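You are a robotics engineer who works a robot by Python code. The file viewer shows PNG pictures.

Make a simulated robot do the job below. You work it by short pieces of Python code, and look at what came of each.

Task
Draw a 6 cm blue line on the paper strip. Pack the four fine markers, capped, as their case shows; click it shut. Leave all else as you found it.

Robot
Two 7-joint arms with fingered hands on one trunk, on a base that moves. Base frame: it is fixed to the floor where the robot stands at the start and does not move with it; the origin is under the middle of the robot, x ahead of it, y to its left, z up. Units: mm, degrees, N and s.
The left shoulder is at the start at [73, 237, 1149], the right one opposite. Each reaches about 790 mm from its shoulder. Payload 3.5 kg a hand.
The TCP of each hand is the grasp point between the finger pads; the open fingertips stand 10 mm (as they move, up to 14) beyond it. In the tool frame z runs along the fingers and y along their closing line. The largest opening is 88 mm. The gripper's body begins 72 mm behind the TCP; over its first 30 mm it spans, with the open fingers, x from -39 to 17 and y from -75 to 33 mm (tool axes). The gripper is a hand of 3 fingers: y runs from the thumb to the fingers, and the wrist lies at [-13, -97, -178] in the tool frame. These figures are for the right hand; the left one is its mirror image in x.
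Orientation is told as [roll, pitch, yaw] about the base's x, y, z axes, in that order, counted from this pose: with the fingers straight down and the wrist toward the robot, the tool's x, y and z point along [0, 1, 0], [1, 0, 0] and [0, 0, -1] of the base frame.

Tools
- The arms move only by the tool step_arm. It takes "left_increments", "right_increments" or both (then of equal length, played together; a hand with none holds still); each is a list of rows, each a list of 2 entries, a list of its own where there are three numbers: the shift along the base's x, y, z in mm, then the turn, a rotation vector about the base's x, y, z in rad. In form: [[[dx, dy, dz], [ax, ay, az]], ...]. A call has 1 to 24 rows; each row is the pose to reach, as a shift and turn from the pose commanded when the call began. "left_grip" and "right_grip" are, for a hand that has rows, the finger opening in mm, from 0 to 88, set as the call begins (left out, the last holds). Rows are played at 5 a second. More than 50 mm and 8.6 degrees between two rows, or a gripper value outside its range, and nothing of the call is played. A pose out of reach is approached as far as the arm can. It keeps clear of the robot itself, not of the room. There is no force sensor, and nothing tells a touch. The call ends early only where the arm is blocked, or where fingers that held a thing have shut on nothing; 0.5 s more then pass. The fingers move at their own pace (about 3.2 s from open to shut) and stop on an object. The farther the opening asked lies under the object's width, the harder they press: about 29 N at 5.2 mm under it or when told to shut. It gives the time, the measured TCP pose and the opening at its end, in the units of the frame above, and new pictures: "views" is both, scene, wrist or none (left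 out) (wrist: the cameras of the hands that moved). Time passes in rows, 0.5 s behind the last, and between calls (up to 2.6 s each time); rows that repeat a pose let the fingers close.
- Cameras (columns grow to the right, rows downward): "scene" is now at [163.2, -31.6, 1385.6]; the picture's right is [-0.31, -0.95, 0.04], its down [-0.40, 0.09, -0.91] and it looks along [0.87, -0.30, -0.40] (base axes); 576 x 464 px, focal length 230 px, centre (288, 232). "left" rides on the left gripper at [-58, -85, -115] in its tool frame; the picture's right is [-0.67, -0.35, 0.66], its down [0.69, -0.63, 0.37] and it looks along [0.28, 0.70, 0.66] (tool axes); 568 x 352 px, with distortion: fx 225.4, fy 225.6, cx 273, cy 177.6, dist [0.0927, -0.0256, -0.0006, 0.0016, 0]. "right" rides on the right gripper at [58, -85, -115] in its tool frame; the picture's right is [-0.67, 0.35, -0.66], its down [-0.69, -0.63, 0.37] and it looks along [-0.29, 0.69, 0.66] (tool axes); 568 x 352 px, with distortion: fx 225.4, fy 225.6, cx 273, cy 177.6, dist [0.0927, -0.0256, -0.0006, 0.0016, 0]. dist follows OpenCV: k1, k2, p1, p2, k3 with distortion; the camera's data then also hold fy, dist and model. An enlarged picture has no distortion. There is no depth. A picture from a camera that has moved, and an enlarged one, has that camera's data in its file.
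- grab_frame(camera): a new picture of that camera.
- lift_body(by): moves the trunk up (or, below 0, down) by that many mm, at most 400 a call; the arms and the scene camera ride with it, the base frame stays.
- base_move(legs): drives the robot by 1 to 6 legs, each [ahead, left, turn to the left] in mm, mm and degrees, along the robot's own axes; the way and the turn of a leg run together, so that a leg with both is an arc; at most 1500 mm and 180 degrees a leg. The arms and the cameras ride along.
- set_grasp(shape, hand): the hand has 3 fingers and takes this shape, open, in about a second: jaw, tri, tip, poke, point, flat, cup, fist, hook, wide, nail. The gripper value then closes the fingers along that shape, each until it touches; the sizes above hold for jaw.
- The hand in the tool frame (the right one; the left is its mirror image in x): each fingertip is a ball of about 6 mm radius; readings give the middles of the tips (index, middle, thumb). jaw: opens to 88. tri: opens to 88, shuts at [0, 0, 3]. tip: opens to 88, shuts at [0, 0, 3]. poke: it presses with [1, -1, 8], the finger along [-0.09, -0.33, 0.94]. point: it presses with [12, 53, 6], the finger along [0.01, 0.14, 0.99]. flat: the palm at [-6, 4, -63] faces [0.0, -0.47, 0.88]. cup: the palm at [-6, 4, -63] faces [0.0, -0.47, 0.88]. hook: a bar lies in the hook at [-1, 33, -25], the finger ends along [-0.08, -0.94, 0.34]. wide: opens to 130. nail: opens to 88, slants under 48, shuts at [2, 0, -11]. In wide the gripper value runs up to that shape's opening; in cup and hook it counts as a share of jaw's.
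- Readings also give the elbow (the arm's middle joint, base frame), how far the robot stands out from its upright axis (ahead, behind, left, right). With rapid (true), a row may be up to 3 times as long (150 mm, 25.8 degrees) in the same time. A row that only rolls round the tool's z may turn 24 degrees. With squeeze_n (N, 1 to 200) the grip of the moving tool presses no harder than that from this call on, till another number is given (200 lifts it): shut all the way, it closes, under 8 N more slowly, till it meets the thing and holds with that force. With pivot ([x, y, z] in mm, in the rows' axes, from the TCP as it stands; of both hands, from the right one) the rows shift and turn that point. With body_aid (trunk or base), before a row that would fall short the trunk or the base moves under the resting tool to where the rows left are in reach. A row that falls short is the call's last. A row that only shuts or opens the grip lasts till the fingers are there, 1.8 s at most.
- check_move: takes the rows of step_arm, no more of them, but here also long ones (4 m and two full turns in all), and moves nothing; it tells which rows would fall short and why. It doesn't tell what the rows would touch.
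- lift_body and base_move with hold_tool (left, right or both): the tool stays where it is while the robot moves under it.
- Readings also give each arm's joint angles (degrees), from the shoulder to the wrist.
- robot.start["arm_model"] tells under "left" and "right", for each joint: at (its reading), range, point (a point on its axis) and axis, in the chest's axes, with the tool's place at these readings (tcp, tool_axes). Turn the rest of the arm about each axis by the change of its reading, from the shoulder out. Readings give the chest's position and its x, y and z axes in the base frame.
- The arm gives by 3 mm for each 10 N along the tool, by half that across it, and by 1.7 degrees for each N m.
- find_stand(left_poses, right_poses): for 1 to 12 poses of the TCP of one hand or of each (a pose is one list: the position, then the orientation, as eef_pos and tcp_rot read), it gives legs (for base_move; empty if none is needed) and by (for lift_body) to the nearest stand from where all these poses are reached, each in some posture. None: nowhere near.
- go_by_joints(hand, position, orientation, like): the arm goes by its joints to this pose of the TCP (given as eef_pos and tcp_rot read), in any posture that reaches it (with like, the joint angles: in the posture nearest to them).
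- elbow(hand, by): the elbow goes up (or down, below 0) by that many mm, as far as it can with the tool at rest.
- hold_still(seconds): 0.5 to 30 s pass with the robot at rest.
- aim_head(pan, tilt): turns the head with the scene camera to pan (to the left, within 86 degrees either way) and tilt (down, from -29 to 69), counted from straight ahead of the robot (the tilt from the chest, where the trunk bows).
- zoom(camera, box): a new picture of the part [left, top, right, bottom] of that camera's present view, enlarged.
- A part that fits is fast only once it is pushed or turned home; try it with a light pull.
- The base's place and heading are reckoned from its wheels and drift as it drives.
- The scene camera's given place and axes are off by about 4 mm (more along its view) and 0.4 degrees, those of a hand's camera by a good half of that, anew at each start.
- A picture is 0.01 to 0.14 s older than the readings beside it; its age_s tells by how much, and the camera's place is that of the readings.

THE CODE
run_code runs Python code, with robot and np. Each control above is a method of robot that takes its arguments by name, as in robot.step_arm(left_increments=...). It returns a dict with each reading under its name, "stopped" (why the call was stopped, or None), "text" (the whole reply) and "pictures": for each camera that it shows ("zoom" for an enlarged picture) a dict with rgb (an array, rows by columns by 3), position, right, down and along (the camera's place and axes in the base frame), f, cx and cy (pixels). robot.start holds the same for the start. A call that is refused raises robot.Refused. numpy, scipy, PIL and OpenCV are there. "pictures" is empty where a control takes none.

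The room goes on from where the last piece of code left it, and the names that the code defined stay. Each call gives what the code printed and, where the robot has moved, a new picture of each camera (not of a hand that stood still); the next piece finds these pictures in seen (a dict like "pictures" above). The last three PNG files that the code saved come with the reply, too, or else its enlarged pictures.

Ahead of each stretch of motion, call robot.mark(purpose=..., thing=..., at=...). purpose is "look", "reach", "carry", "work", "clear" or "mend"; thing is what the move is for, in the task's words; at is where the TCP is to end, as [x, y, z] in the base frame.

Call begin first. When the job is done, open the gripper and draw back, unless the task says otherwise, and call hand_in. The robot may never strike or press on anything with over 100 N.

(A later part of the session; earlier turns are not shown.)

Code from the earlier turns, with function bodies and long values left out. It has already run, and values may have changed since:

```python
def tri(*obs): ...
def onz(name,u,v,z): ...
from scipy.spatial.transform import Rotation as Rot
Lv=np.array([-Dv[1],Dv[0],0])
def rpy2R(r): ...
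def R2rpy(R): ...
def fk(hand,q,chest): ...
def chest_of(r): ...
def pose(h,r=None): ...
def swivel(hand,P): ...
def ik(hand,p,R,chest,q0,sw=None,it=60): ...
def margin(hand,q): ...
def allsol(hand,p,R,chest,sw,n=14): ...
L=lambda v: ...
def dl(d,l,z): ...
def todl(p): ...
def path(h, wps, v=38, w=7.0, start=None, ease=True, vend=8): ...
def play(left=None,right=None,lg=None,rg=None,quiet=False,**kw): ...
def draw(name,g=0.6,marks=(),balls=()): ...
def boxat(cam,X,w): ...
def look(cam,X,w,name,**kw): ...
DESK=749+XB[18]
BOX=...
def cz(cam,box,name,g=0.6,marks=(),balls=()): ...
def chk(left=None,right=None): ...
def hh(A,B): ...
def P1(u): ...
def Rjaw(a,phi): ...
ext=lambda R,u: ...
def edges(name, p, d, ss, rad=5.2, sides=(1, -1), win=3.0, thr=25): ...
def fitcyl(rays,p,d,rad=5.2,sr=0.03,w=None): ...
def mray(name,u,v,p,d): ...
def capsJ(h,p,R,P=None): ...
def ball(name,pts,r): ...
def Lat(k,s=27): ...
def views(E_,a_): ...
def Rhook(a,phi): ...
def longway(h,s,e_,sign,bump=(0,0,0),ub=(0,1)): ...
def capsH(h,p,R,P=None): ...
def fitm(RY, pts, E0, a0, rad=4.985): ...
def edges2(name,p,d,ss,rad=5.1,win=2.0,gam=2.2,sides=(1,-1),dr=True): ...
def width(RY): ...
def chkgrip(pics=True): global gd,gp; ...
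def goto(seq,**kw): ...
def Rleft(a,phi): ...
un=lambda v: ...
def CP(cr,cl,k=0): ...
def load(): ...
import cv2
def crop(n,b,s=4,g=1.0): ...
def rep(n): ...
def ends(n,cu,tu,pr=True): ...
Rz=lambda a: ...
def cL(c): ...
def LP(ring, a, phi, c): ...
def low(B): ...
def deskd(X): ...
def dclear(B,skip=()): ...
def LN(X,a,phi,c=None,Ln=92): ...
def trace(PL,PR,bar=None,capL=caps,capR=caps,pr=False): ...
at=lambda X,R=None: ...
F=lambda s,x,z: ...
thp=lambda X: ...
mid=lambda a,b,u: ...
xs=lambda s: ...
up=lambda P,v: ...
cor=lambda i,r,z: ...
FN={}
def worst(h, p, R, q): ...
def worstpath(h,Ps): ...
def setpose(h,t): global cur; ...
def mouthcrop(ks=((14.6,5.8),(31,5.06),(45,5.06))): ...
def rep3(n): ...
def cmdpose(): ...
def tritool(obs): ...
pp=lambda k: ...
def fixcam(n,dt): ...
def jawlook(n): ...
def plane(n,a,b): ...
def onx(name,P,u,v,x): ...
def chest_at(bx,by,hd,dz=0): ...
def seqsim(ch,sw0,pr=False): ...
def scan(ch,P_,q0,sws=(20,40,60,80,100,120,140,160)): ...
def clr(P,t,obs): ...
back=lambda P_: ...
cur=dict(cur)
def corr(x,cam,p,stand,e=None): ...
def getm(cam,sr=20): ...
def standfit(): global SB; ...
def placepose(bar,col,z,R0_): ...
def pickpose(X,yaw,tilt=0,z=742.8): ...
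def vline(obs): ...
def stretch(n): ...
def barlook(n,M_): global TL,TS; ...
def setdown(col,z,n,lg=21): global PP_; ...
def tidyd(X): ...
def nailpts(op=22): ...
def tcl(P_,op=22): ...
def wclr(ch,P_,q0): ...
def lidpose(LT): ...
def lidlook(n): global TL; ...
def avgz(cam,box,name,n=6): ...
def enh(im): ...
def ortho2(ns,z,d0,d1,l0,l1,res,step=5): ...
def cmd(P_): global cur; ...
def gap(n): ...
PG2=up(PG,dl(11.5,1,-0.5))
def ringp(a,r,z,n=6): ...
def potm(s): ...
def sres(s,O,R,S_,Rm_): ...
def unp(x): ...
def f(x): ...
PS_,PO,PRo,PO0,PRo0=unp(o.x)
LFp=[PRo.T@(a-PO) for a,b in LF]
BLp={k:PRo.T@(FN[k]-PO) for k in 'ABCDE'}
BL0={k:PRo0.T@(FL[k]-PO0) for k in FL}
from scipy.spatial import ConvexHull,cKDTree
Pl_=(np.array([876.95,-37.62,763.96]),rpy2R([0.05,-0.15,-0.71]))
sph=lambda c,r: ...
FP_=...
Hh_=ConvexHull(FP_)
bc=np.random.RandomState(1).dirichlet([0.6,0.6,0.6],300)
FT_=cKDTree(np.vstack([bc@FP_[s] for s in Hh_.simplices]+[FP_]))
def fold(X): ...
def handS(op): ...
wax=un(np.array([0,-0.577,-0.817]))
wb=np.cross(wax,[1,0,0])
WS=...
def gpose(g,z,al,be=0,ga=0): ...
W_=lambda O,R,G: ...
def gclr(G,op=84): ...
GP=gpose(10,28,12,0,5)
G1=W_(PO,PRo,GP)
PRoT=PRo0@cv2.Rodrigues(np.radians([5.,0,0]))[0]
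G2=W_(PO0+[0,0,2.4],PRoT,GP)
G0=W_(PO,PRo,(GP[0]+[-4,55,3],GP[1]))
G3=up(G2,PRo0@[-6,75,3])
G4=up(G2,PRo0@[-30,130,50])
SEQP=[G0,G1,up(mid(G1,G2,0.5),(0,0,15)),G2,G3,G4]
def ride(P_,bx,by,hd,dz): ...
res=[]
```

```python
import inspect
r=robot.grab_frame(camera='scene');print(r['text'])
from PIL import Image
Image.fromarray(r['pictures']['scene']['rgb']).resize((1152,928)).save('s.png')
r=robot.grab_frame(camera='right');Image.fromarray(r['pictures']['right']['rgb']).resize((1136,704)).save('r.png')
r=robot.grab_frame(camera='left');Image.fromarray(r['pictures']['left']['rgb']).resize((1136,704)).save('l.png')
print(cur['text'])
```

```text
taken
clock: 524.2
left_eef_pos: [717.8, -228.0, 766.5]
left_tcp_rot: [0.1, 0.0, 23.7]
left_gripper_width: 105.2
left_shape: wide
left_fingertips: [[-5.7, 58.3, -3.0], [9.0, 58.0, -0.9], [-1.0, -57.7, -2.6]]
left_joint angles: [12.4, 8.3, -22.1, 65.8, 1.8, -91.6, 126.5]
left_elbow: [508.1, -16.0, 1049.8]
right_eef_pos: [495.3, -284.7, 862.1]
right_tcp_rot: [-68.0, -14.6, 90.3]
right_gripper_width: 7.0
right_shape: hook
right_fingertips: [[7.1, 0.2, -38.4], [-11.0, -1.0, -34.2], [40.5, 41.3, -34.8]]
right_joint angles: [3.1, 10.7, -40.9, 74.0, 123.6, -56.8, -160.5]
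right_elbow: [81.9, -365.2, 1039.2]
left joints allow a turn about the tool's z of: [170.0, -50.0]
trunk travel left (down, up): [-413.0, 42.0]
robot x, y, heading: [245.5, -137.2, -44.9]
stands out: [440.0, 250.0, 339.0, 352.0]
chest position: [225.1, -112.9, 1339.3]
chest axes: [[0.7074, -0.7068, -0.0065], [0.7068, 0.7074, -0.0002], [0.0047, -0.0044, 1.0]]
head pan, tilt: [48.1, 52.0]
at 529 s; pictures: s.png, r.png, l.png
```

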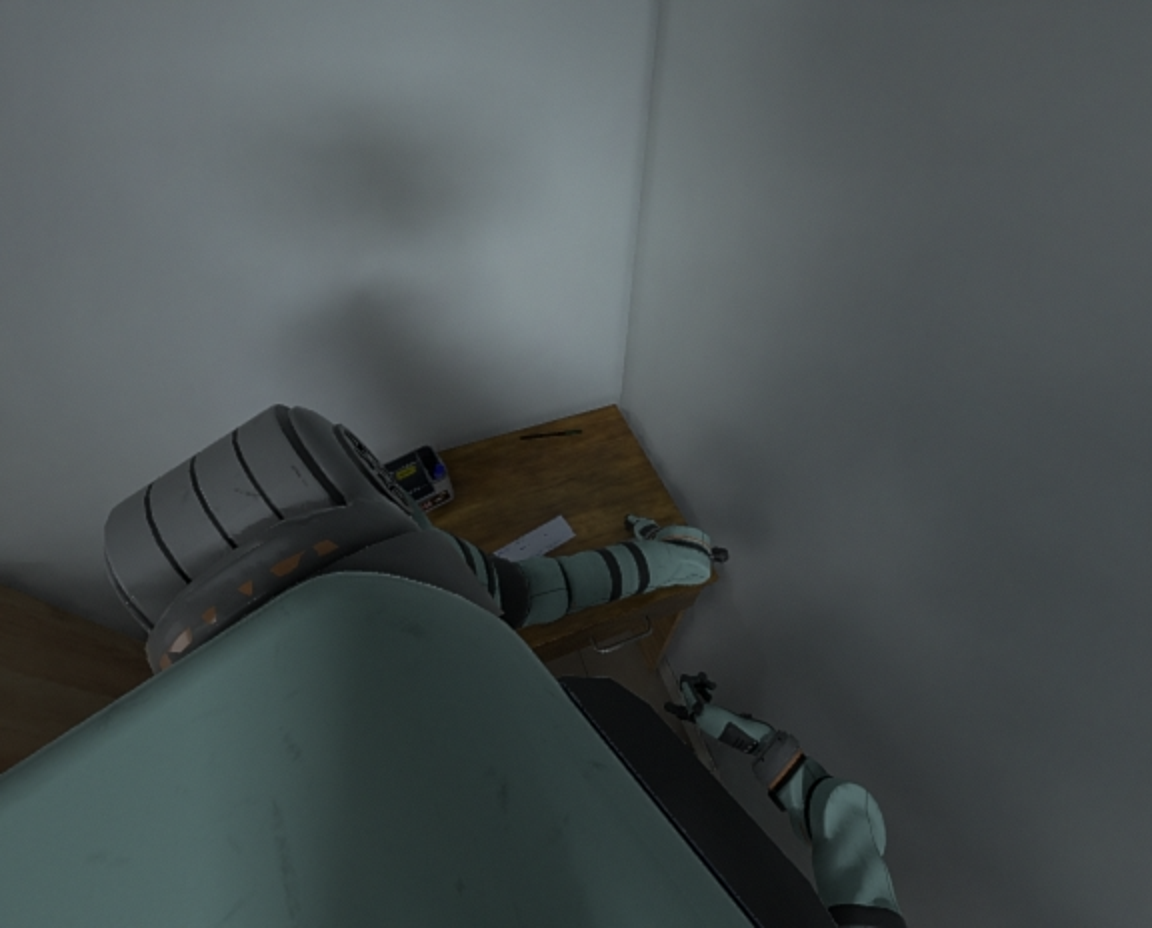

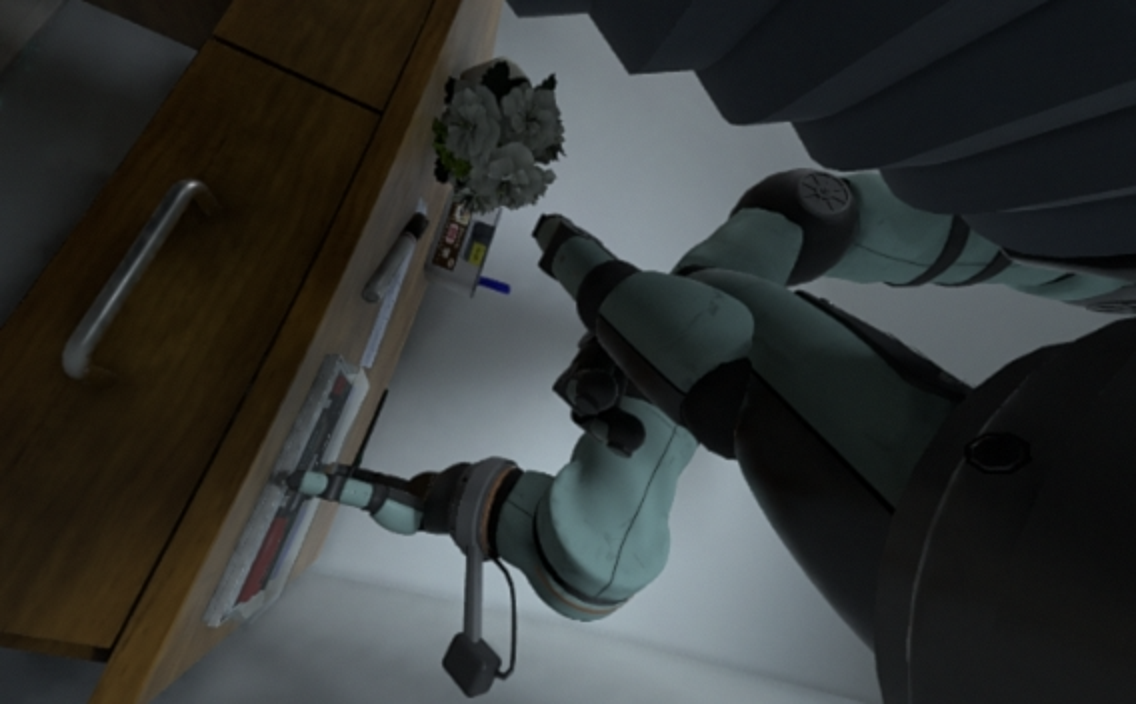

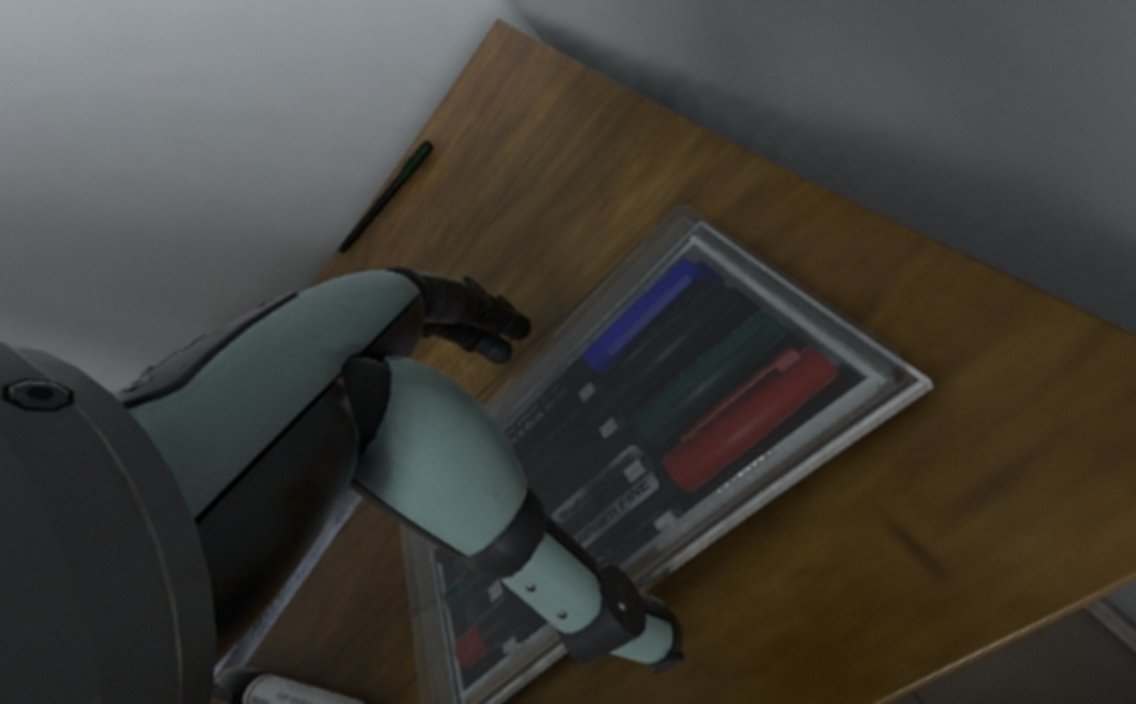

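```python
def pv(P_):return L(P_[0])+L(R2rpy(P_[1]))
print([np.round(pv(p)).tolist() for p in (G0,G1,G2,G3,G4)])
print(robot.find_stand(left_poses=[pv(p) for p in (G0,G1,G2,G3)])['text'].split('\n')[:3])
import time
t0=time.time()
for (d,l,hd,dz) in [(100,0,-20,-200),(100,0,-20,-350),(100,-100,0,-250),(100,150,-45,-300),(0,0,23,-300)]:
    b=dl(d,l,0);ch=chest_at(b[0],b[1],hd,dz)
    print((d,l,hd,dz))
    for nm,P_ in (('G1',G1),('G2',G2)):
        for sw in (0,30,60):
            print('  ',nm,sw,[(q.round().astype(int).tolist(),int(margin('left',q))) for q,P in allsol('left',*P_,ch,sw,8)])
print(time.time()-t0)
```

```text
[[533.0, 152.0, 840.0, -19.0, -33.0, 20.0], [566.0, 137.0, 799.0, -19.0, -33.0, 20.0], [602.0, 201.0, 781.0, -73.0, -0.0, 50.0], [544.0, 249.0, 784.0, -73.0, -0.0, 50.0], [488.0, 271.0, 831.0, -73.0, -0.0, 50.0]]
['legs: []', 'by: -200.0']
(100, 0, -20, -200)
   G1 0 [([-13, 3, -15, 118, -34, -57, 81], 25), ([-13, 3, -15, 118, 116, 57, -129], 25)]
   G1 30 [([-4, 27, -32, 119, -22, -81, 110], 25), ([-4, 27, -32, 119, 112, 81, -116], 25)]
   G1 60 [([13, 46, -54, 120, -4, -104, 141], 24), ([13, 46, -54, 120, 111, 104, -104], 24)]
   G2 0 [([-16, -2, 7, 107, -20, -18, 110], 20), ([-16, -2, 7, 107, 150, 18, -80], 13)]
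   G2 30 [([-15, 21, -12, 107, -42, -38, 162], 9), ([-15, 21, -12, 107, 118, 38, -37], 37)]
   G2 60 [([-6, 43, -33, 108, -35, -61, -168], 3), ([-6, 43, -33, 108, 112, 61, -21], 36)]
(100, 0, -20, -350)
   G1 0 [([0, 0, -12, 139, -10, -89, 67], 4), ([0, 0, -12, 139, 118, 89, -166], 4)]
   G1 30 [([8, 26, -24, 140, 5, -110, 100], 4), ([8, 26, -24, 140, 114, 110, -151], 4)]
   G1 60 [([23, 50, -42, 141, 28, -129, 137], 3), ([23, 50, -42, 141, 115, 129, -135], 3)]
   G2 0 [([-10, -2, 9, 133, 5, -54, 102], 10), ([-10, -2, 9, 133, 156, 54, -107], 7)]
   G2 30 [([-11, 25, -5, 133, -4, -64, 140], 10), ([-11, 25, -5, 133, 142, 64, -75], 10)]
   G2 60 [([-5, 51, -20, 133, -4, -78, 174], -1), ([-5, 51, -20, 133, 132, 78, -50], 10)]
(100, -100, 0, -250)
   G1 0 [([-9, 2, -14, 124, -7, -54, 51], 19), ([-9, 2, -14, 124, 144, 54, -158], 14)]
   G1 30 [([0, 26, -29, 125, -9, -68, 87], 19), ([0, 26, -29, 125, 133, 68, -131], 19)]
   G1 60 [([17, 47, -50, 126, -3, -85, 119], 18), ([17, 47, -50, 126, 128, 85, -109], 18)]
   G2 0 [([-7, -1, 7, 110, 31, -32, 65], 22), ([-7, -1, 7, 110, -166, 32, -131], -1)]
   G2 30 [([-7, 23, -11, 110, -6, -29, 122], 34), ([-7, 23, -11, 110, 159, 29, -73], 5)]
   G2 60 [([2, 45, -32, 110, -25, -43, 171], 1), ([2, 45, -32, 110, 133, 43, -32], 31)]
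(100, 150, -45, -300)
   G1 0 [([-1, 0, -5, 128, -27, -89, 85], 15), ([-1, 0, -5, 128, 101, 89, -147], 15)]
   G1 30 [([4, 26, -19, 128, -3, -118, 117], 15), ([4, 26, -19, 128, 98, 118, -142], 15)]
   G1 60 [([17, 49, -39, 129, 33, -145, 159], 13), ([17, 49, -39, 129, 97, 145, -137], 14)]
   G2 0 [([-14, -3, 11, 126, -27, -52, 132], 18), ([-14, -3, 11, 126, 125, 52, -76], 18)]
   G2 30 [([-16, 23, -4, 126, -23, -74, 164], 8), ([-16, 23, -4, 126, 116, 74, -58], 18)]
   G2 60 [([-10, 48, -21, 126, -8, -97, -166], 6), ([-10, 48, -21, 126, 113, 97, -45], 17)]
(0, 0, 23, -300)
   G1 0 [([34, -16, -19, 77, -10, -49, 51], 7), ([34, -16, -19, 77, 145, 49, -154], 7)]
   G1 30 [([43, 0, -39, 77, -2, -57, 79], 23), ([43, 0, -39, 77, 148, 57, -131], 16)]
   G1 60 [([57, 12, -61, 78, 7, -62, 105], 35), ([57, 12, -61, 78, 153, 62, -109], 10)]
   G2 0 [([37, -9, -8, 61, 11, -23, 79], 13), ([37, -9, -8, 61, 180, 23, -112], -15)]
   G2 30 [([42, 5, -32, 62, -6, -24, 125], 27), ([42, 5, -32, 62, 162, 24, -67], 1)]
   G2 60 [([52, 15, -57, 62, -14, -30, 166], 6), ([52, 15, -57, 62, 150, 30, -30], 13)]
1.922914743423462
at 531 s; pictures: scene
```

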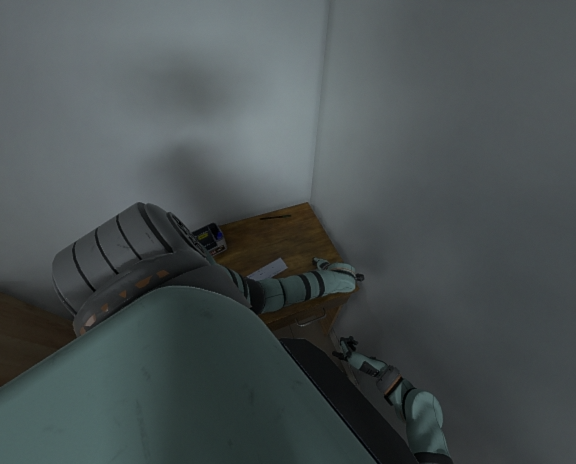

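```python
def interp(A,B,n):
    return [(A[0]+(B[0]-A[0])*u,Rot.from_rotvec(Rot.from_matrix(B[1]@A[1].T).as_rotvec()*u).as_matrix()@A[1]) for u in np.linspace(0,1,n+1)[1:]]
SEQ2=interp(G0,G1,2)+interp(G1,G2,7)+interp(G2,G3,2)+interp(G3,G4,2)
def evalst(d,l,hd,dz,sw):
    b=dl(d,l,0);ch=chest_at(b[0],b[1],hd,dz)
    q,e,P=ik('left',*G0,ch,[0,20,-25,115,-10,-70,90],sw=sw,it=40)
    if e>1:return None
    o=[];qs=[]
    for p in [G0]+SEQ2:
        q,e,P=ik('left',*p,ch,q)
        if e>1:return None
        B={'fore':(P[4],P[5],50),'elb':(P[3],P[4],66),'up':(P[1],P[3],62)}
        ec=ch[1].T@(P[3]-ch[0])
        o.append([margin('left',q),abs(q[5]),dclear(B)[0],ec[1],swivel('left',P),-swivel('left',P)]);qs.append(q)
    return np.min(o,0).round().astype(int).tolist(),qs[2].round().astype(int).tolist(),qs[9].round().astype(int).tolist()
res=[]
for d in (0,50,100):
    for l in (-200,-100,0,100):
        for hd in (-30,-15,0,15):
            for dz in (-250,-320,-390):
                for sw in (20,35):
                    e=evalst(d,l,hd,dz,sw)
                    if e and e[0][0]>=15 and e[0][1]>=28:res.append(((d,l,hd,dz,sw),)+e)
res.sort(key=lambda x:-min(x[1][0],x[1][1]-12))
for x in res[:45]:print(x)
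print(len(res))
```

```text
((0, 0, 15, -390, 35), [28, 47, 20, 247, 19, -38], [48, 12, -36, 94, 14, -79, 85], [36, 7, -17, 85, 12, -47, 110])
((0, 100, 0, -320, 35), [27, 45, 23, 260, 24, -39], [43, 13, -39, 86, 1, -79, 100], [31, 11, -21, 80, -13, -45, 137])
((0, -200, 15, -320, 20), [26, 44, 23, 293, 8, -22], [18, 15, -7, 109, 26, -61, 42], [21, 11, 10, 87, 53, -44, 58])
((0, -100, 15, -390, 20), [26, 52, 20, 247, 4, -22], [33, 12, -18, 107, 20, -77, 62], [29, 4, 3, 93, 32, -52, 81])
((0, -100, 15, -390, 35), [26, 49, 20, 294, 18, -36], [37, 22, -27, 107, 22, -77, 75], [29, 14, -7, 94, 30, -49, 95])
((0, -100, 15, -320, 20), [29, 37, 23, 261, 9, -21], [26, 11, -21, 102, 11, -63, 59], [24, 6, -2, 85, 31, -37, 76])
((0, 100, 0, -320, 20), [25, 40, 23, 227, 8, -24], [38, 4, -29, 86, -7, -74, 87], [29, 2, -10, 80, -13, -40, 120])
((50, 0, 15, -320, 20), [23, 39, 23, 225, 8, -23], [31, 4, -35, 99, -1, -73, 78], [23, 0, -16, 89, 4, -39, 103])
((50, 0, 15, -320, 35), [23, 41, 23, 265, 22, -38], [38, 13, -45, 100, 4, -77, 92], [26, 9, -26, 90, -1, -41, 121])
((50, 100, 0, -250, 20), [26, 35, 23, 230, 11, -23], [29, 4, -37, 86, -17, -72, 97], [20, 3, -19, 80, -31, -35, 139])
((50, 100, 15, -390, 35), [23, 54, 18, 177, 21, -40], [55, 0, -45, 85, 9, -86, 97], [40, 0, -30, 83, -4, -54, 132])
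((100, 0, 15, -250, 35), [23, 35, 23, 276, 25, -39], [30, 14, -54, 101, -7, -75, 101], [18, 12, -35, 90, -20, -35, 139])
((0, -200, 15, -320, 35), [25, 34, 23, 342, 24, -41], [21, 26, -16, 109, 24, -59, 57], [20, 21, -2, 87, 50, -36, 71])
((0, -200, 15, -390, 20), [22, 59, 20, 280, 2, -20], [26, 17, -5, 114, 33, -76, 49], [26, 8, 15, 96, 50, -59, 68])
((0, -200, 15, -390, 35), [22, 52, 21, 330, 17, -35], [27, 29, -13, 114, 33, -72, 61], [24, 19, 5, 95, 49, -52, 78])
((0, -100, 15, -320, 35), [31, 34, 23, 301, 22, -37], [31, 21, -30, 102, 11, -64, 74], [25, 15, -12, 85, 25, -34, 93])
((0, 0, 15, -320, 35), [30, 34, 23, 248, 20, -37], [42, 11, -40, 89, 4, -68, 87], [33, 7, -20, 77, 3, -34, 113])
((0, 100, -15, -250, 20), [24, 34, 23, 280, 11, -23], [22, 13, -22, 94, -16, -72, 93], [14, 8, -3, 86, -25, -34, 132])
((50, 100, 15, -320, 35), [22, 43, 23, 182, 23, -39], [49, -1, -50, 79, 0, -77, 101], [37, 0, -33, 74, -16, -43, 139])
((100, 100, 15, -320, 35), [22, 52, 21, 188, 26, -40], [46, 0, -55, 89, 1, -87, 106], [32, 3, -41, 86, -15, -52, 146])
((0, 0, 15, -320, 20), [22, 33, 23, 215, 7, -22], [36, 3, -30, 89, -1, -64, 73], [31, -1, -10, 76, 7, -33, 95])
((0, 0, 15, -390, 20), [21, 47, 21, 206, 5, -23], [43, 3, -27, 94, 9, -76, 72], [35, -2, -7, 85, 13, -47, 95])
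((0, 100, -15, -250, 35), [21, 42, 23, 329, 28, -38], [26, 23, -33, 95, -8, -79, 107], [15, 19, -15, 86, -26, -42, 151])
((0, 100, 0, -250, 35), [22, 33, 23, 255, 24, -38], [39, 11, -42, 78, -10, -69, 105], [30, 9, -23, 68, -31, -33, 150])
((0, 100, 0, -390, 20), [21, 53, 17, 219, 8, -24], [44, 5, -26, 91, 2, -85, 84], [32, 1, -8, 89, -3, -53, 115])
((0, 100, 0, -390, 35), [21, 56, 17, 259, 23, -39], [49, 14, -36, 92, 11, -89, 97], [35, 12, -19, 89, -1, -56, 131])
((0, 100, 15, -390, 35), [21, 44, 22, 171, 20, -39], [59, -1, -41, 73, 7, -75, 92], [47, -2, -23, 69, -4, -44, 125])
((50, 0, 0, -250, 35), [21, 35, 23, 321, 26, -41], [22, 22, -40, 105, -7, -76, 100], [11, 18, -20, 94, -18, -35, 137])
((100, 100, 0, -250, 20), [21, 45, 23, 232, 15, -24], [26, 4, -44, 94, -17, -81, 102], [15, 6, -28, 89, -32, -45, 148])
((0, 0, 0, -320, 20), [20, 41, 23, 270, 9, -22], [25, 13, -22, 104, 0, -74, 77], [18, 7, -2, 94, 7, -41, 101])
((0, 0, 0, -320, 35), [20, 42, 23, 316, 23, -37], [30, 23, -31, 105, 5, -78, 91], [19, 17, -12, 94, 2, -42, 120])
((0, 100, 15, -320, 35), [20, 32, 23, 171, 20, -39], [54, -2, -45, 67, -3, -66, 96], [44, -3, -26, 59, -18, -32, 134])
((50, -100, 15, -320, 20), [20, 41, 23, 267, 9, -25], [21, 12, -25, 113, 9, -69, 65], [16, 6, -6, 98, 26, -41, 83])
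((50, -100, 15, -320, 35), [20, 38, 23, 312, 23, -40], [26, 22, -34, 113, 10, -72, 80], [18, 16, -15, 98, 19, -39, 101])
((50, 100, 0, -320, 20), [19, 47, 21, 227, 11, -24], [34, 4, -34, 95, -7, -83, 92], [22, 3, -17, 91, -15, -47, 128])
((0, 0, -15, -250, 35), [20, 30, 23, 343, 26, -44], [10, 28, -22, 110, -7, -73, 96], [2, 20, -1, 97, -12, -32, 129])
((50, 0, 0, -250, 20), [21, 30, 23, 276, 12, -28], [16, 13, -30, 105, -13, -68, 85], [9, 8, -10, 94, -10, -30, 115])
((50, 100, 0, -320, 35), [18, 54, 20, 262, 27, -39], [41, 13, -44, 95, 2, -90, 105], [26, 13, -29, 92, -13, -54, 145])
((50, 100, 15, -250, 35), [18, 32, 23, 179, 23, -39], [45, -2, -53, 70, -11, -67, 106], [36, -2, -35, 61, -36, -32, 154])
((100, 0, 15, -250, 20), [23, 30, 23, 242, 10, -26], [22, 6, -44, 100, -13, -68, 87], [13, 3, -25, 89, -13, -30, 117])
((0, -200, 0, -250, 20), [20, 29, 23, 315, 16, -41], [-1, 14, 6, 114, 21, -49, 35], [3, 17, 16, 91, 60, -31, 50])
((0, -100, 0, -320, 20), [17, 43, 23, 298, 10, -27], [14, 17, -9, 116, 11, -69, 62], [11, 10, 10, 101, 30, -43, 81])
((0, -100, 0, -320, 35), [17, 37, 23, 345, 23, -42], [16, 29, -18, 117, 12, -72, 77], [10, 21, 1, 101, 23, -39, 98])
((0, 0, -15, -250, 20), [20, 29, 23, 300, 13, -32], [7, 17, -12, 110, -11, -65, 80], [2, 11, 7, 97, -2, -29, 107])
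((50, 0, 15, -390, 20), [17, 54, 17, 214, 6, -24], [38, 3, -32, 104, 9, -85, 78], [27, -1, -13, 97, 11, -54, 102])
61
at 531 s; pictures: none, as the robot has not moved
```

```python
ST=(30,-70,15,-320)
for sw in (10,20,30,40,50):print(sw,evalst(*ST,sw))
bS=dl(ST[0],ST[1],0);chS=chest_at(bS[0],bS[1],ST[2],ST[3])
def unride(P_):
    b=np.array(cur['robot x, y, heading']);Q=Rz(ST[2]-b[2]);return Q.T@(P_[0]-[bS[0],bS[1],ST[3]])+np.r_[b[:2],0],Q.T@P_[1]
GA=(dl(540,150,930),rpy2R([-35,-30,35]))
GAp=unride(GA);print('GA now',todl(GAp[0]),R2rpy(GAp[1]))
cmd(PG2)
P0=pose('left')
wps=[(P0[0]+[0,0,45],P0[1]),GAp]
PL=path('left',wps,v=42)
A,B=trace(PL,[],capL=capsJ,capR=capsH,pr=True)
worstpath('left',PL[::2])
ch=chest_of(cur);q=np.array(cur['left_joint angles'])
for p in PL:
    q,e,P=ik('left',*p,ch,q);B=capsJ('left',*p,P);print(q.round(),round(min(min(a@Lv,b@Lv)-r for a,b,r in B.values())))
print('then')
for p in [GA]+interp(GA,G0,6)+SEQ2:
    q,e,P=ik('left',*p,chS,q);print(q.round(),round(swivel('left',P)),todl(P[3]).round(),todl(P[5]).round())
# right arm in the new stand
pr_=ride(pose('right'),bS[0],bS[1],ST[2],ST[3]);qq,e,P=ik('right',*pr_,chS,cur['right_joint angles']);A=capsH('right',*pr_,P)
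print({k:(todl(a).round().tolist(),todl(b).round().tolist(),r) for k,(a,b,r) in A.items()})
```

```text
10 ([21, 41, 23, 223, -1, -11], [23, 2, -21, 105, 5, -66, 57], [21, -2, -1, 91, 25, -41, 75])
20 ([26, 39, 23, 252, 9, -22], [26, 9, -27, 105, 6, -68, 67], [21, 4, -7, 91, 21, -39, 86])
30 ([26, 38, 23, 280, 17, -32], [29, 16, -33, 105, 8, -70, 77], [22, 11, -14, 91, 17, -38, 98])
40 ([25, 37, 23, 306, 26, -41], [34, 22, -39, 106, 9, -72, 87], [24, 16, -20, 91, 12, -37, 110])
50 ([25, 36, 23, 330, 35, -50], [38, 28, -46, 106, 11, -73, 96], [26, 22, -26, 92, 8, -37, 122])
GA now [ 616.92 -554.31 1250.  ] [-35.  -30.  -24.9]
[31.0, 11.0, 98.0, 90.0, 0.0, 12.0, 175.0, -364.0, 17.0] ('f2', 'fore')
[31.0, 11.0, 102.0, 101.0, 0.0, 38.0, 175.0, -364.0, 15.0] ('f2', 'fore')
[33.0, 11.0, 104.0, 123.0, 0.0, 77.0, 175.0, -364.0, 16.0] ('f2', 'fore')
[36.0, 11.0, 107.0, 148.0, 0.0, 116.0, 175.0, -364.0, 18.0] ('f2', 'fore')
[39.0, 11.0, 113.0, 175.0, 0.0, 155.0, 175.0, -364.0, 21.0] ('f1', 'fore')
[32.0, 11.0, 116.0, 202.0, 0.0, 194.0, 175.0, -364.0, 25.0] ('f1', 'fore')
[25.0, 11.0, 122.0, 230.0, 0.0, 233.0, 175.0, -364.0, 28.0] ('f1', 'fore')
[20.0, 11.0, 131.0, 258.0, 0.0, 259.0, 175.0, -364.0, 32.0] ('f1', 'elb')
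[16.0, 11.0, 144.0, 282.0, 0.0, 270.0, 175.0, -364.0, 35.0] ('f1', 'elb')
[14.0, 11.0, 160.0, 309.0, 0.0, 284.0, 175.0, -364.0, 39.0] ('f1', 'elb')
[12.0, 11.0, 181.0, 336.0, 0.0, 301.0, 175.0, -364.0, 42.0] ('f1', 'elb')
[12.0, 11.0, 204.0, 361.0, 0.0, 319.0, 175.0, -364.0, 45.0] ('up', 'up')
[12.0, 11.0, 223.0, 361.0, 0.0, 335.0, 175.0, -364.0, 47.0] ('up', 'up')
[13.0, 11.0, 235.0, 361.0, 0.0, 345.0, 175.0, -364.0, 48.0] ('up', 'up')
[13.0, 11.0, 239.0, 361.0, 0.0, 348.0, 175.0, -364.0, 48.0] ('up', 'up')
15 rows; min [mL mR flowers hh bar deskL deskR elbR sw] [12.0, 11.0, 98.0, 90.0, 0.0, 12.0, 175.0, -364.0, 15.0] end [ 12.  50.   4. 131.  52. -70.  79.] [   3.   11.  -41.   74.  124.  -57. -161.]
left [(17, 7, -94, (98, 17)), (16, 9, -102, (104, 16)), (21, 16, -101, (113, 21)), (28, 23, -98, (114, 16)), (35, 31, -93, (115, 11)), (42, 39, -85, (121, 18)), (47, 47, -74, (135, 11)), (48, 50, -70, (146, 0))]
[ 12.   8. -21.  68.   2. -94. 126.] -578
[  10.    8.  -19.   75.    4. -100.  124.] -578
[   7.   10.  -19.   87.    5. -102.  120.] -568
[   5.   13.  -20.   97.    7. -102.  116.] -556
[   4.   16.  -19.  105.   10. -102.  112.] -543
[   4.   20.  -18.  112.   13. -101.  108.] -532
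[  4.  23. -17. 119.  16. -99. 104.] -537
[  4.  27. -15. 124.  21. -97. 101.] -543
[  5.  31. -12. 128.  26. -94.  97.] -549
[  6.  35.  -9. 130.  31. -90.  94.] -556
[  8.  40.  -5. 132.  37. -85.  90.] -562
[  9.  44.  -1. 132.  43. -80.  86.] -568
[ 11.  48.   2. 132.  47. -75.  83.] -572
[ 12.  50.   4. 131.  50. -71.  80.] -575
[ 12.  50.   4. 131.  52. -70.  79.] -576
then
[ 12.  50.   4. 131.  52. -70.  79.] 48 [189. 386. 840.] [ 367.  229. 1001.]
[ 16.  46.  -3. 131.  45. -74.  81.] 46 [206. 364. 827.] [370. 192. 989.]
[ 19.  42. -10. 130.  39. -77.  82.] 44 [222. 340. 815.] [373. 155. 976.]
[ 22.  37. -17. 129.  33. -79.  82.] 42 [235. 313. 805.] [375. 118. 964.]
[ 25.  32. -22. 126.  27. -80.  82.] 40 [247. 285. 797.] [378.  81. 951.]
[ 28.  27. -28. 122.  22. -81.  82.] 38 [257. 257. 792.] [380.  44. 939.]
[ 31.  23. -33. 117.  17. -81.  82.] 37 [265. 230. 790.] [383.   6. 926.]
[ 31.  22. -35. 111.  13. -76.  83.] 37 [267. 222. 789.] [395.  -7. 906.]
[ 32.  20. -37. 106.   9. -71.  84.] 38 [269. 213. 789.] [407. -21. 885.]
[ 30.  20. -34. 104.   9. -66.  87.] 36 [262. 216. 784.] [417.  -7. 878.]
[ 29.  20. -31. 103.   9. -61.  91.] 34 [255. 218. 779.] [426.   6. 870.]
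[ 27.  19. -28. 101.  10. -56.  94.] 32 [248. 218. 775.] [435.  18. 861.]
[ 26.  18. -26.  99.  10. -51.  98.] 30 [242. 217. 770.] [444.  29. 852.]
[ 25.  17. -23.  97.  11. -46. 101.] 28 [236. 214. 766.] [452.  39. 842.]
[ 24.  16. -20.  94.  12. -42. 103.] 26 [232. 210. 763.] [459.  48. 831.]
[ 23.  15. -18.  91.  14. -37. 106.] 23 [228. 205. 760.] [467.  56. 820.]
[ 19.  20. -17.  98.  18. -38. 106.] 27 [211. 237. 757.] [450.  90. 821.]
[ 15.  25. -16. 103.  22. -38. 106.] 32 [193. 269. 759.] [433. 123. 823.]
[ 11.  29. -14. 111.  26. -43. 108.] 35 [180. 292. 763.] [411. 144. 846.]
[  8.  33. -11. 119.  30. -47. 110.] 38 [166. 316. 770.] [390. 165. 870.]
{'palm': ([263.0, -74.0, 577.0], [278.0, -114.0, 578.0], 22), 'thenar': ([275.0, -109.0, 555.0], [266.0, -80.0, 545.0], 14), 'flange': ([277.0, -140.0, 581.0], [269.0, -174.0, 586.0], 38), 'wrist': ([267.0, -183.0, 588.0], [258.0, -227.0, 594.0], 48), 'cam': ([263.0, -181.0, 510.0], [261.0, -195.0, 508.0], 20), 'brk': ([263.0, -188.0, 511.0], [270.0, -159.0, 560.0], 10), 'fore': ([100.0, -316.0, 663.0], [258.0, -227.0, 593.0], 48), 'elb': ([32.0, -348.0, 723.0], [100.0, -316.0, 663.0], 62), 'up': ([1.0, -304.0, 1020.0], [32.0, -348.0, 723.0], 60), 'f1': ([260.0, -62.0, 574.0], [265.0, -22.0, 570.0], 17), 'f2': ([265.0, -22.0, 570.0], [283.0, -15.0, 561.0], 16), 'f3': ([283.0, -15.0, 561.0], [303.0, -42.0, 552.0], 16), 'th': ([263.0, -76.0, 541.0], [253.0, -32.0, 528.0], 10)}
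at 531 s; pictures: none, as the robot has not moved
```

```python
p=robot.start['pictures']['scene']
im=Image.fromarray((255*(p['rgb']/255.)**0.6).astype(np.uint8)).resize((1152,928));im.save('s0.png')
p=robot.start['pictures']['left']
im=Image.fromarray((255*(p['rgb']/255.)**0.6).astype(np.uint8)).resize((1136,704));im.save('l0.png')
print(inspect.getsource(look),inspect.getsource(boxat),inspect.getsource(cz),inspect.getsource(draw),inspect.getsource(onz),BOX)
s=seen['scene']
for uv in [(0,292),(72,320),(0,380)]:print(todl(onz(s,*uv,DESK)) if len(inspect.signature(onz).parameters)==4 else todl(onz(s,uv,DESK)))
```

```text
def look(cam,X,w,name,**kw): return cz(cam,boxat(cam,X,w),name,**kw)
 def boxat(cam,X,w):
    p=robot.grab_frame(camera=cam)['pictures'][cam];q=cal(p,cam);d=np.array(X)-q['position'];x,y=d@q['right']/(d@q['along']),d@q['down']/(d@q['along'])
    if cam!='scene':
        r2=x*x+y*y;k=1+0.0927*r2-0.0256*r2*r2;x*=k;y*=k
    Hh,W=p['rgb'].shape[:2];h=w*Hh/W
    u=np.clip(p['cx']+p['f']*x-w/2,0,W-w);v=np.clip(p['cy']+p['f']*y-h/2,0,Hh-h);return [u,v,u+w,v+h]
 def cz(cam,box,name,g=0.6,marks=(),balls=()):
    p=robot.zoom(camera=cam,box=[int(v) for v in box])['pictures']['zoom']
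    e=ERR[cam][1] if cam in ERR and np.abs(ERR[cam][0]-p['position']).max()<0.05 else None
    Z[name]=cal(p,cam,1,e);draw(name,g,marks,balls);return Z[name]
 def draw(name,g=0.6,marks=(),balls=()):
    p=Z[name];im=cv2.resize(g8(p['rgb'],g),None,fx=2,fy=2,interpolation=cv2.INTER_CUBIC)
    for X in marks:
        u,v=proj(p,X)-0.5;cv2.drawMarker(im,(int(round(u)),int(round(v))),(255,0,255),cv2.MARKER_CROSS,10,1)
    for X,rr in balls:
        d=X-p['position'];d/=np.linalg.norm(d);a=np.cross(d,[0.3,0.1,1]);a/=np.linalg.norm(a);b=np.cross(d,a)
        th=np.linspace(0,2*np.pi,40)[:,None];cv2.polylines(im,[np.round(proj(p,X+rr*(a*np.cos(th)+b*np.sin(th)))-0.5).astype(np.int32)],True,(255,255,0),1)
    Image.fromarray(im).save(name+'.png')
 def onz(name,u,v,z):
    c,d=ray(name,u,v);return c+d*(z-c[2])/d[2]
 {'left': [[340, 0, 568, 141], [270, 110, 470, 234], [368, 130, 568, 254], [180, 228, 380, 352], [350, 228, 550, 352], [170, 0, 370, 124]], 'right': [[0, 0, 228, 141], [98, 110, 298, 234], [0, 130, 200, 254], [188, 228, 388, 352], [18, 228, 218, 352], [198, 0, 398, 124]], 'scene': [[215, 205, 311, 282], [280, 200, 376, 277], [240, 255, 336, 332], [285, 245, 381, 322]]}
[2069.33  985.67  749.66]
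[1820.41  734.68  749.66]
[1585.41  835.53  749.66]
at 531 s; pictures: s0.png, l0.png
```

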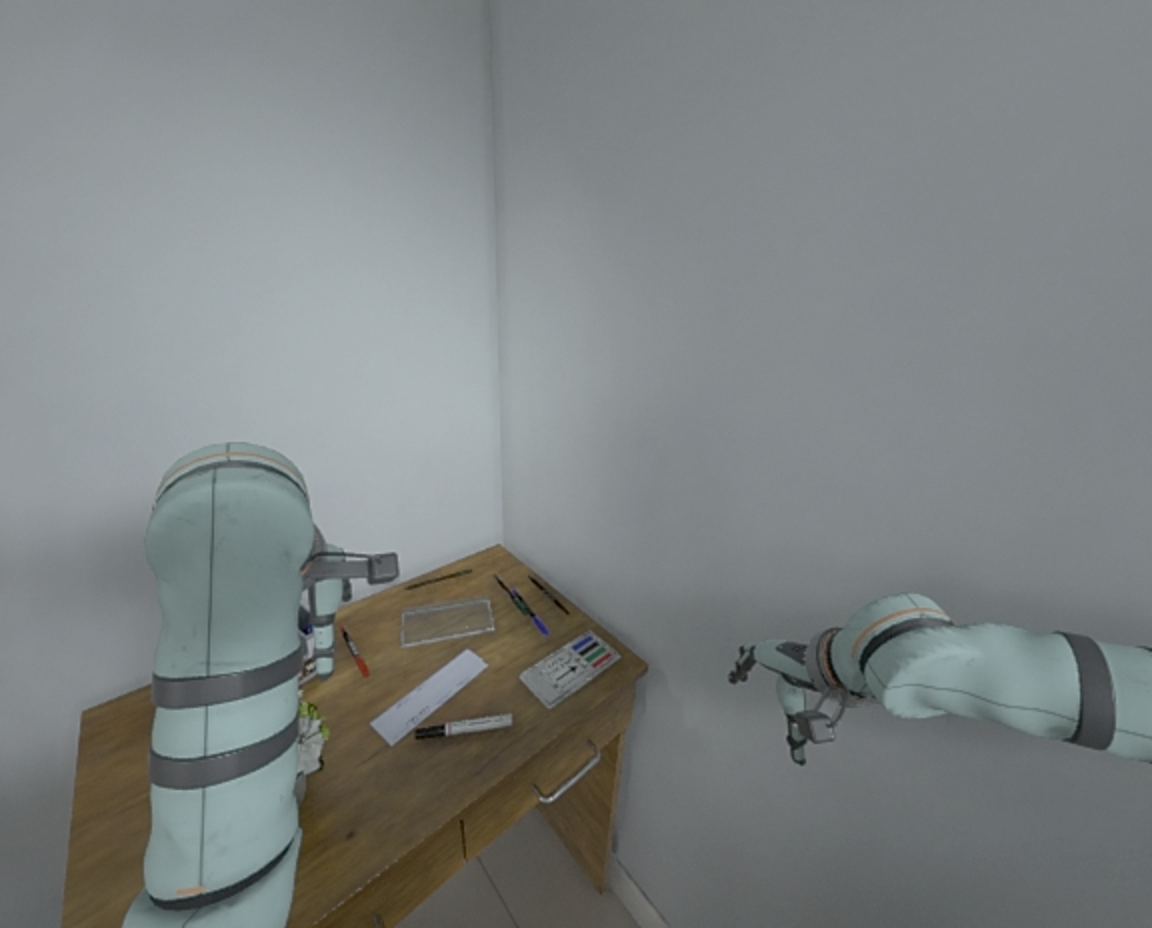

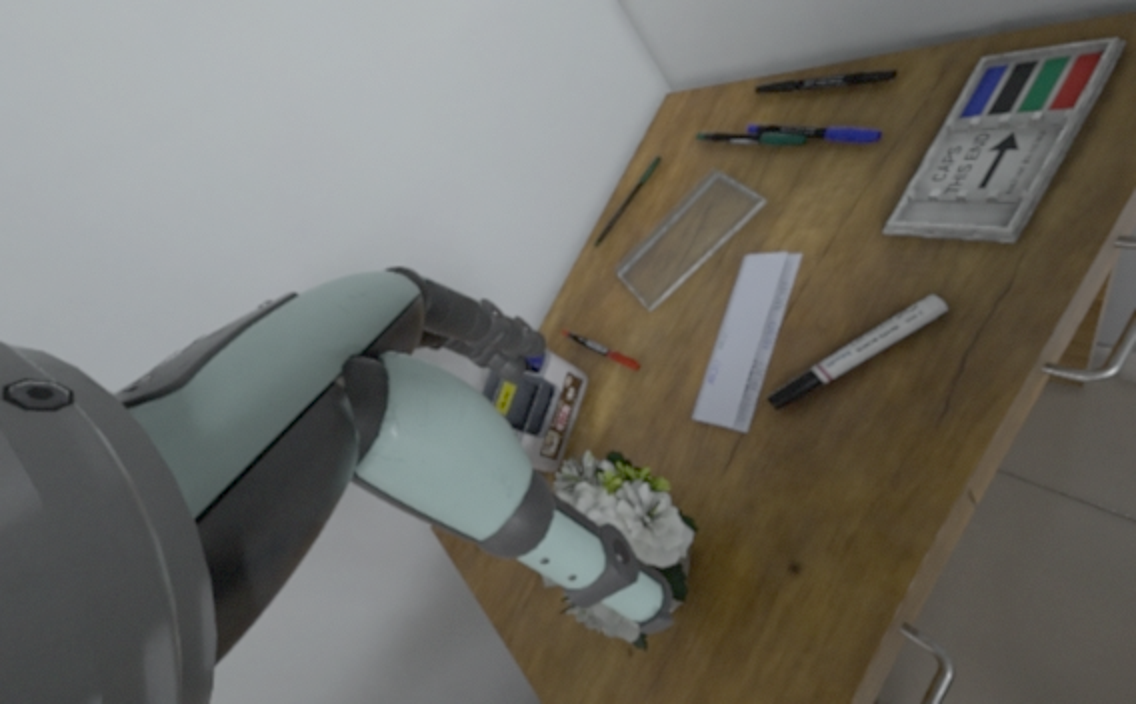

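```python
for op in (84,90,96,104):print(op,gclr(GP,op))
ST=(30,-70,15,-310);bS=dl(ST[0],ST[1],0);chS=chest_at(bS[0],bS[1],ST[2],ST[3])
GA=(dl(565,175,885),rpy2R([-32,-30,32]))
GAp=unride(GA);print('GA now',todl(GAp[0]),R2rpy(GAp[1]))
PL=path('left',[(P0[0]+[0,0,50],P0[1]),GAp],v=44,vend=12)
A,B=trace(PL,[],capL=capsJ,capR=capsH)
ch=chest_of(cur);q=np.array(cur['left_joint angles'])
for p in PL:
    q,e,P=ik('left',*p,ch,q);B=capsJ('left',*p,P);X=handS(105)[:,:3]@p[1].T+p[0]
    print(q.round(),round(min(min(a@Lv,b@Lv)-r for a,b,r in B.values())),round((X@Lv).min()-8))
chk(PL)
b0_=np.array(cur['robot x, y, heading']);dw=bS[:2]-b0_[:2];th_=ST[2]-b0_[2];leg=(Rz(b0_[2]+th_/2).T@np.r_[dw,0])[:2]/np.sinc(np.radians(th_/2)/np.pi);print(leg,th_)
for u in np.linspace(0,1,7):
    b=np.r_[b0_[:2],0]+Rz(b0_[2]+u*th_/2)@np.r_[leg*u,0]*np.sinc(np.radians(u*th_/2)/np.pi);Q=Rz(u*th_);f=lambda X:todl(Q@(np.array(X)-np.r_[b0_[:2],0])+b).round()
    print(todl(b).round(),f(GAp[0]),f(P[3]),f(cur['right_elbow']),f(cur['right_eef_pos']))
for p in [GA]+interp(GA,G0,3)+SEQ2[::2]:
    q,e,P=ik('left',*p,chS,q);print(q.round(),round(swivel('left',P)),todl(P[3]).round(),todl(P[5]).round())
```

```text
84 [np.float64(3.8), np.float64(13.8), np.float64(-2.7)]
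90 [np.float64(3.8), np.float64(12.1), np.float64(-2.7)]
96 [np.float64(3.8), np.float64(10.5), np.float64(-2.7)]
104 [np.float64(3.8), np.float64(8.4), np.float64(-2.7)]
GA now [ 651.09 -563.4  1195.  ] [-32.  -30.  -27.9]
14 rows; min [mL mR flowers hh bar deskL deskR elbR sw] [20.0, 11.0, 98.0, 90.0, 0.0, 13.0, 175.0, -364.0, 15.0] end [  8.  60.  -4. 121.  44. -49.  76.] [   3.   11.  -41.   74.  124.  -57. -161.]
[ 12.   8. -21.  69.   3. -95. 126.] -578 -509
[  10.    8.  -19.   76.    4. -101.  124.] -578 -509
[   8.   10.  -19.   87.    6. -102.  119.] -568 -517
[   6.   14.  -20.   96.    8. -101.  115.] -556 -529
[  5.  18. -20. 104.  10. -99. 110.] -544 -541
[  4.  23. -19. 110.  13. -96. 106.] -536 -552
[  4.  28. -18. 115.  17. -92. 103.] -543 -563
[  4.  33. -16. 119.  21. -87.  99.] -551 -573
[  5.  39. -13. 122.  25. -81.  95.] -559 -583
[  6.  44. -11. 124.  30. -74.  91.] -566 -593
[  6.  50.  -8. 124.  34. -66.  86.] -573 -601
[  7.  55.  -6. 123.  39. -58.  81.] -580 -608
[  8.  58.  -4. 122.  42. -52.  78.] -584 -612
[  8.  60.  -4. 121.  44. -49.  76.] -586 -614
['every row is in reach']
[-215.3    34.49] 59.9
[ 171. -223.    0.] [ 651. -563. 1195.] [ 662. -101. 1192.] [ -70. -368. 1039.] [ 341. -458.  862.]
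[ 160. -189.    0.] [ 692. -440. 1195.] [ 623.   17. 1192.] [ -52. -373. 1039.] [ 369. -390.  862.]
[ 143. -157.    0.] [ 711. -312. 1195.] [ 563.  126. 1192.] [ -34. -374. 1039.] [ 384. -319.  862.]
[ 121. -128.    0.] [ 707. -183. 1195.] [ 486.  223. 1192.] [ -16. -373. 1039.] [ 386. -246.  862.]
[  94. -103.    0.] [ 681.  -56. 1195.] [ 393.  306. 1192.] [   2. -369. 1039.] [ 376. -174.  862.]
[ 64. -84.   0.] [ 633.   65. 1195.] [ 287.  371. 1192.] [  19. -361. 1039.] [ 353. -104.  862.]
[ 30. -70.   0.] [ 565.  175. 1195.] [ 171.  416. 1192.] [  34. -351. 1039.] [319. -40. 862.]
[  8.  60.  -4. 121.  44. -49.  76.] 62 [171. 416. 882.] [395. 255. 961.]
[ 17.  48. -15. 125.  34. -63.  81.] 53 [209. 368. 843.] [391. 173. 950.]
[ 24.  37. -26. 123.  24. -73.  83.] 45 [243. 306. 816.] [387.  90. 938.]
[ 31.  25. -35. 116.  16. -79.  84.] 39 [266. 238. 803.] [383.   6. 926.]
[ 31.  23. -37. 111.  12. -75.  85.] 40 [268. 229. 802.] [395.  -7. 906.]
[ 31.  22. -36. 103.   7. -65.  90.] 38 [264. 222. 797.] [417.  -7. 878.]
[ 27.  21. -31. 100.   8. -54.  97.] 35 [250. 225. 787.] [435.  18. 861.]
[ 25.  19. -25.  95.   9. -44. 104.] 31 [238. 221. 779.] [452.  39. 842.]
[ 23.  16. -20.  90.  11. -35. 110.] 26 [230. 212. 772.] [467.  56. 820.]
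[ 15.  27. -19. 102.  18. -35. 110.] 35 [195. 276. 773.] [433. 123. 823.]
[  8.  35. -14. 117.  27. -44. 113.] 41 [167. 326. 786.] [390. 165. 870.]
at 533 s; pictures: scene
```

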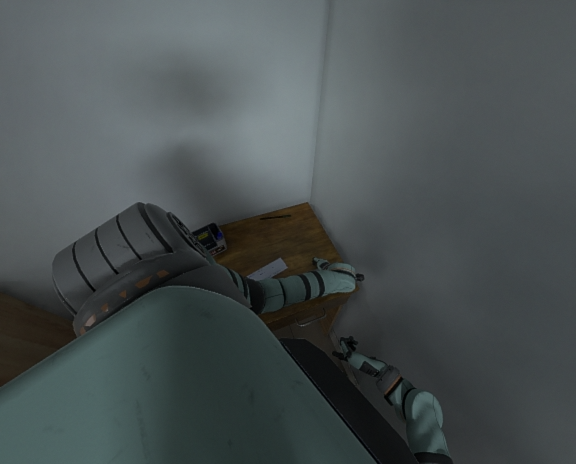

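```python
GAp=(dl(665,-520,1175),rpy2R([-28,-25,-18]));GA=ride(GAp,bS[0],bS[1],ST[2],ST[3]);print(todl(GA[0]),R2rpy(GA[1]))
PL=path('left',[(P0[0]+[0,0,50],P0[1]),GAp],v=44,vend=12)
A,B=trace(PL,[],capL=capsJ,capR=capsH)
q=np.array(cur['left_joint angles'])
for p in PL:
    q,e,P=ik('left',*p,ch,q);B=capsJ('left',*p,P);X=handS(105)[:,:3]@p[1].T+p[0]
    print(q.round(),round(min(min(a@Lv,b@Lv)-r for a,b,r in B.values())),round((X@Lv).min()-8),todl(p[0]).round())
print('lowest after ride',X[:,2].min()-310-8)
for p in [GA]+interp(GA,G0,3)+SEQ2[::2]:
    q,e,P=ik('left',*p,chS,q);print(q.round(),round(swivel('left',P)),todl(P[3]).round(),todl(P[5]).round())
```

```text
[534.43 208.8  865.  ] [-28.  -25.   41.9]
13 rows; min [mL mR flowers hh bar deskL deskR elbR sw] [15.0, 11.0, 98.0, 90.0, 0.0, 12.0, 175.0, -364.0, 15.0] end [  2.  52.   3. 129.  43. -70.  83.] [   3.   11.  -41.   74.  124.  -57. -161.]
[ 12.   8. -21.  68.   2. -94. 126.] -578 -509 [ 568. -495.  779.]
[  10.    8.  -19.   76.    4. -100.  124.] -578 -509 [ 568. -495.  805.]
[   7.   10.  -19.   87.    6. -103.  120.] -568 -513 [ 576. -496.  844.]
[   5.   14.  -19.   96.    8. -103.  115.] -554 -520 [ 586. -499.  882.]
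[   4.   18.  -18.  105.   10. -101.  111.] -539 -528 [ 596. -502.  920.]
[  3.  22. -17. 112.  14. -99. 107.] -525 -535 [ 606. -505.  958.]
[  2.  27. -15. 118.  18. -97. 103.] -524 -542 [ 617. -507.  996.]
[  2.  32. -12. 123.  22. -93.  99.] -528 -548 [ 627. -510. 1034.]
[  2.  37.  -9. 126.  27. -89.  95.] -531 -554 [ 637. -513. 1072.]
[  2.  43.  -5. 128.  33. -83.  92.] -535 -559 [ 647. -515. 1110.]
[  2.  48.  -1. 129.  38. -77.  88.] -538 -563 [ 656. -518. 1143.]
[  2.  51.   2. 129.  41. -72.  85.] -540 -566 [ 662. -519. 1165.]
[  2.  52.   3. 129.  43. -70.  83.] -541 -567 [ 665. -520. 1175.]
lowest after ride 830.0424597376514
[  2.  52.   3. 129.  43. -70.  83.] 54 [144. 401. 847.] [361. 250. 961.]
[ 13.  44. -12. 130.  33. -77.  86.] 48 [191. 357. 821.] [367. 169. 949.]
[ 22.  35. -25. 125.  24. -80.  85.] 42 [232. 300. 805.] [374.  88. 937.]
[ 31.  25. -35. 116.  16. -79.  84.] 39 [266. 238. 803.] [383.   6. 926.]
[ 32.  23. -37. 111.  12. -75.  85.] 40 [268. 229. 802.] [395.  -7. 906.]
[ 31.  22. -36. 103.   7. -65.  90.] 38 [264. 222. 797.] [417.  -7. 878.]
[ 27.  21. -31. 100.   8. -54.  97.] 35 [250. 225. 787.] [435.  18. 861.]
[ 25.  19. -25.  95.   9. -44. 104.] 31 [238. 221. 779.] [452.  39. 842.]
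[ 23.  16. -20.  90.  11. -35. 110.] 26 [230. 212. 772.] [467.  56. 820.]
[ 15.  27. -19. 102.  18. -35. 110.] 35 [195. 276. 773.] [433. 123. 823.]
[  8.  35. -14. 117.  27. -44. 113.] 41 [167. 326. 787.] [390. 165. 870.]
at 533 s; pictures: none, as the robot has not moved
```

```python
GAp=(dl(672,-520,1185),rpy2R([-28,-25,-18]))
PL=path('left',[(P0[0]+[0,0,50],P0[1]),GAp],v=44,vend=12)
robot.mark(purpose='clear',thing='marker case',at=L(GAp[0]))
r=play(PL)
r=robot.aim_head(pan=8,tilt=48) if False else None
look('scene',dl(563,-494,760),90,'case_f')
```

```text
t 537.1 stopped: None
  left [824.0, -209.8, 1183.1] [-28.4, -25.3, -17.8] w 104.7 q [1.8, 57.2, 3.4, 128.0, 43.7, -67.0, 85.8] elb [628.0, 181.2, 1179.2] l -83 sw 58 tips [[-5.7, 58.3, -3.0], [9.0, 58.0, -0.9], [-0.9, -57.7, -2.5]]
  chest [225.5, -112.7, 1337.8] [0.7074, -0.7067, -0.0064] base [245.5, -137.2, -44.9] [522.0, 250.0, 573.0, 352.0]
["left joints allow a turn about the tool's z of: [50.0, -60.0]"]
at 537 s; pictures: scene, left, case_f.png
```

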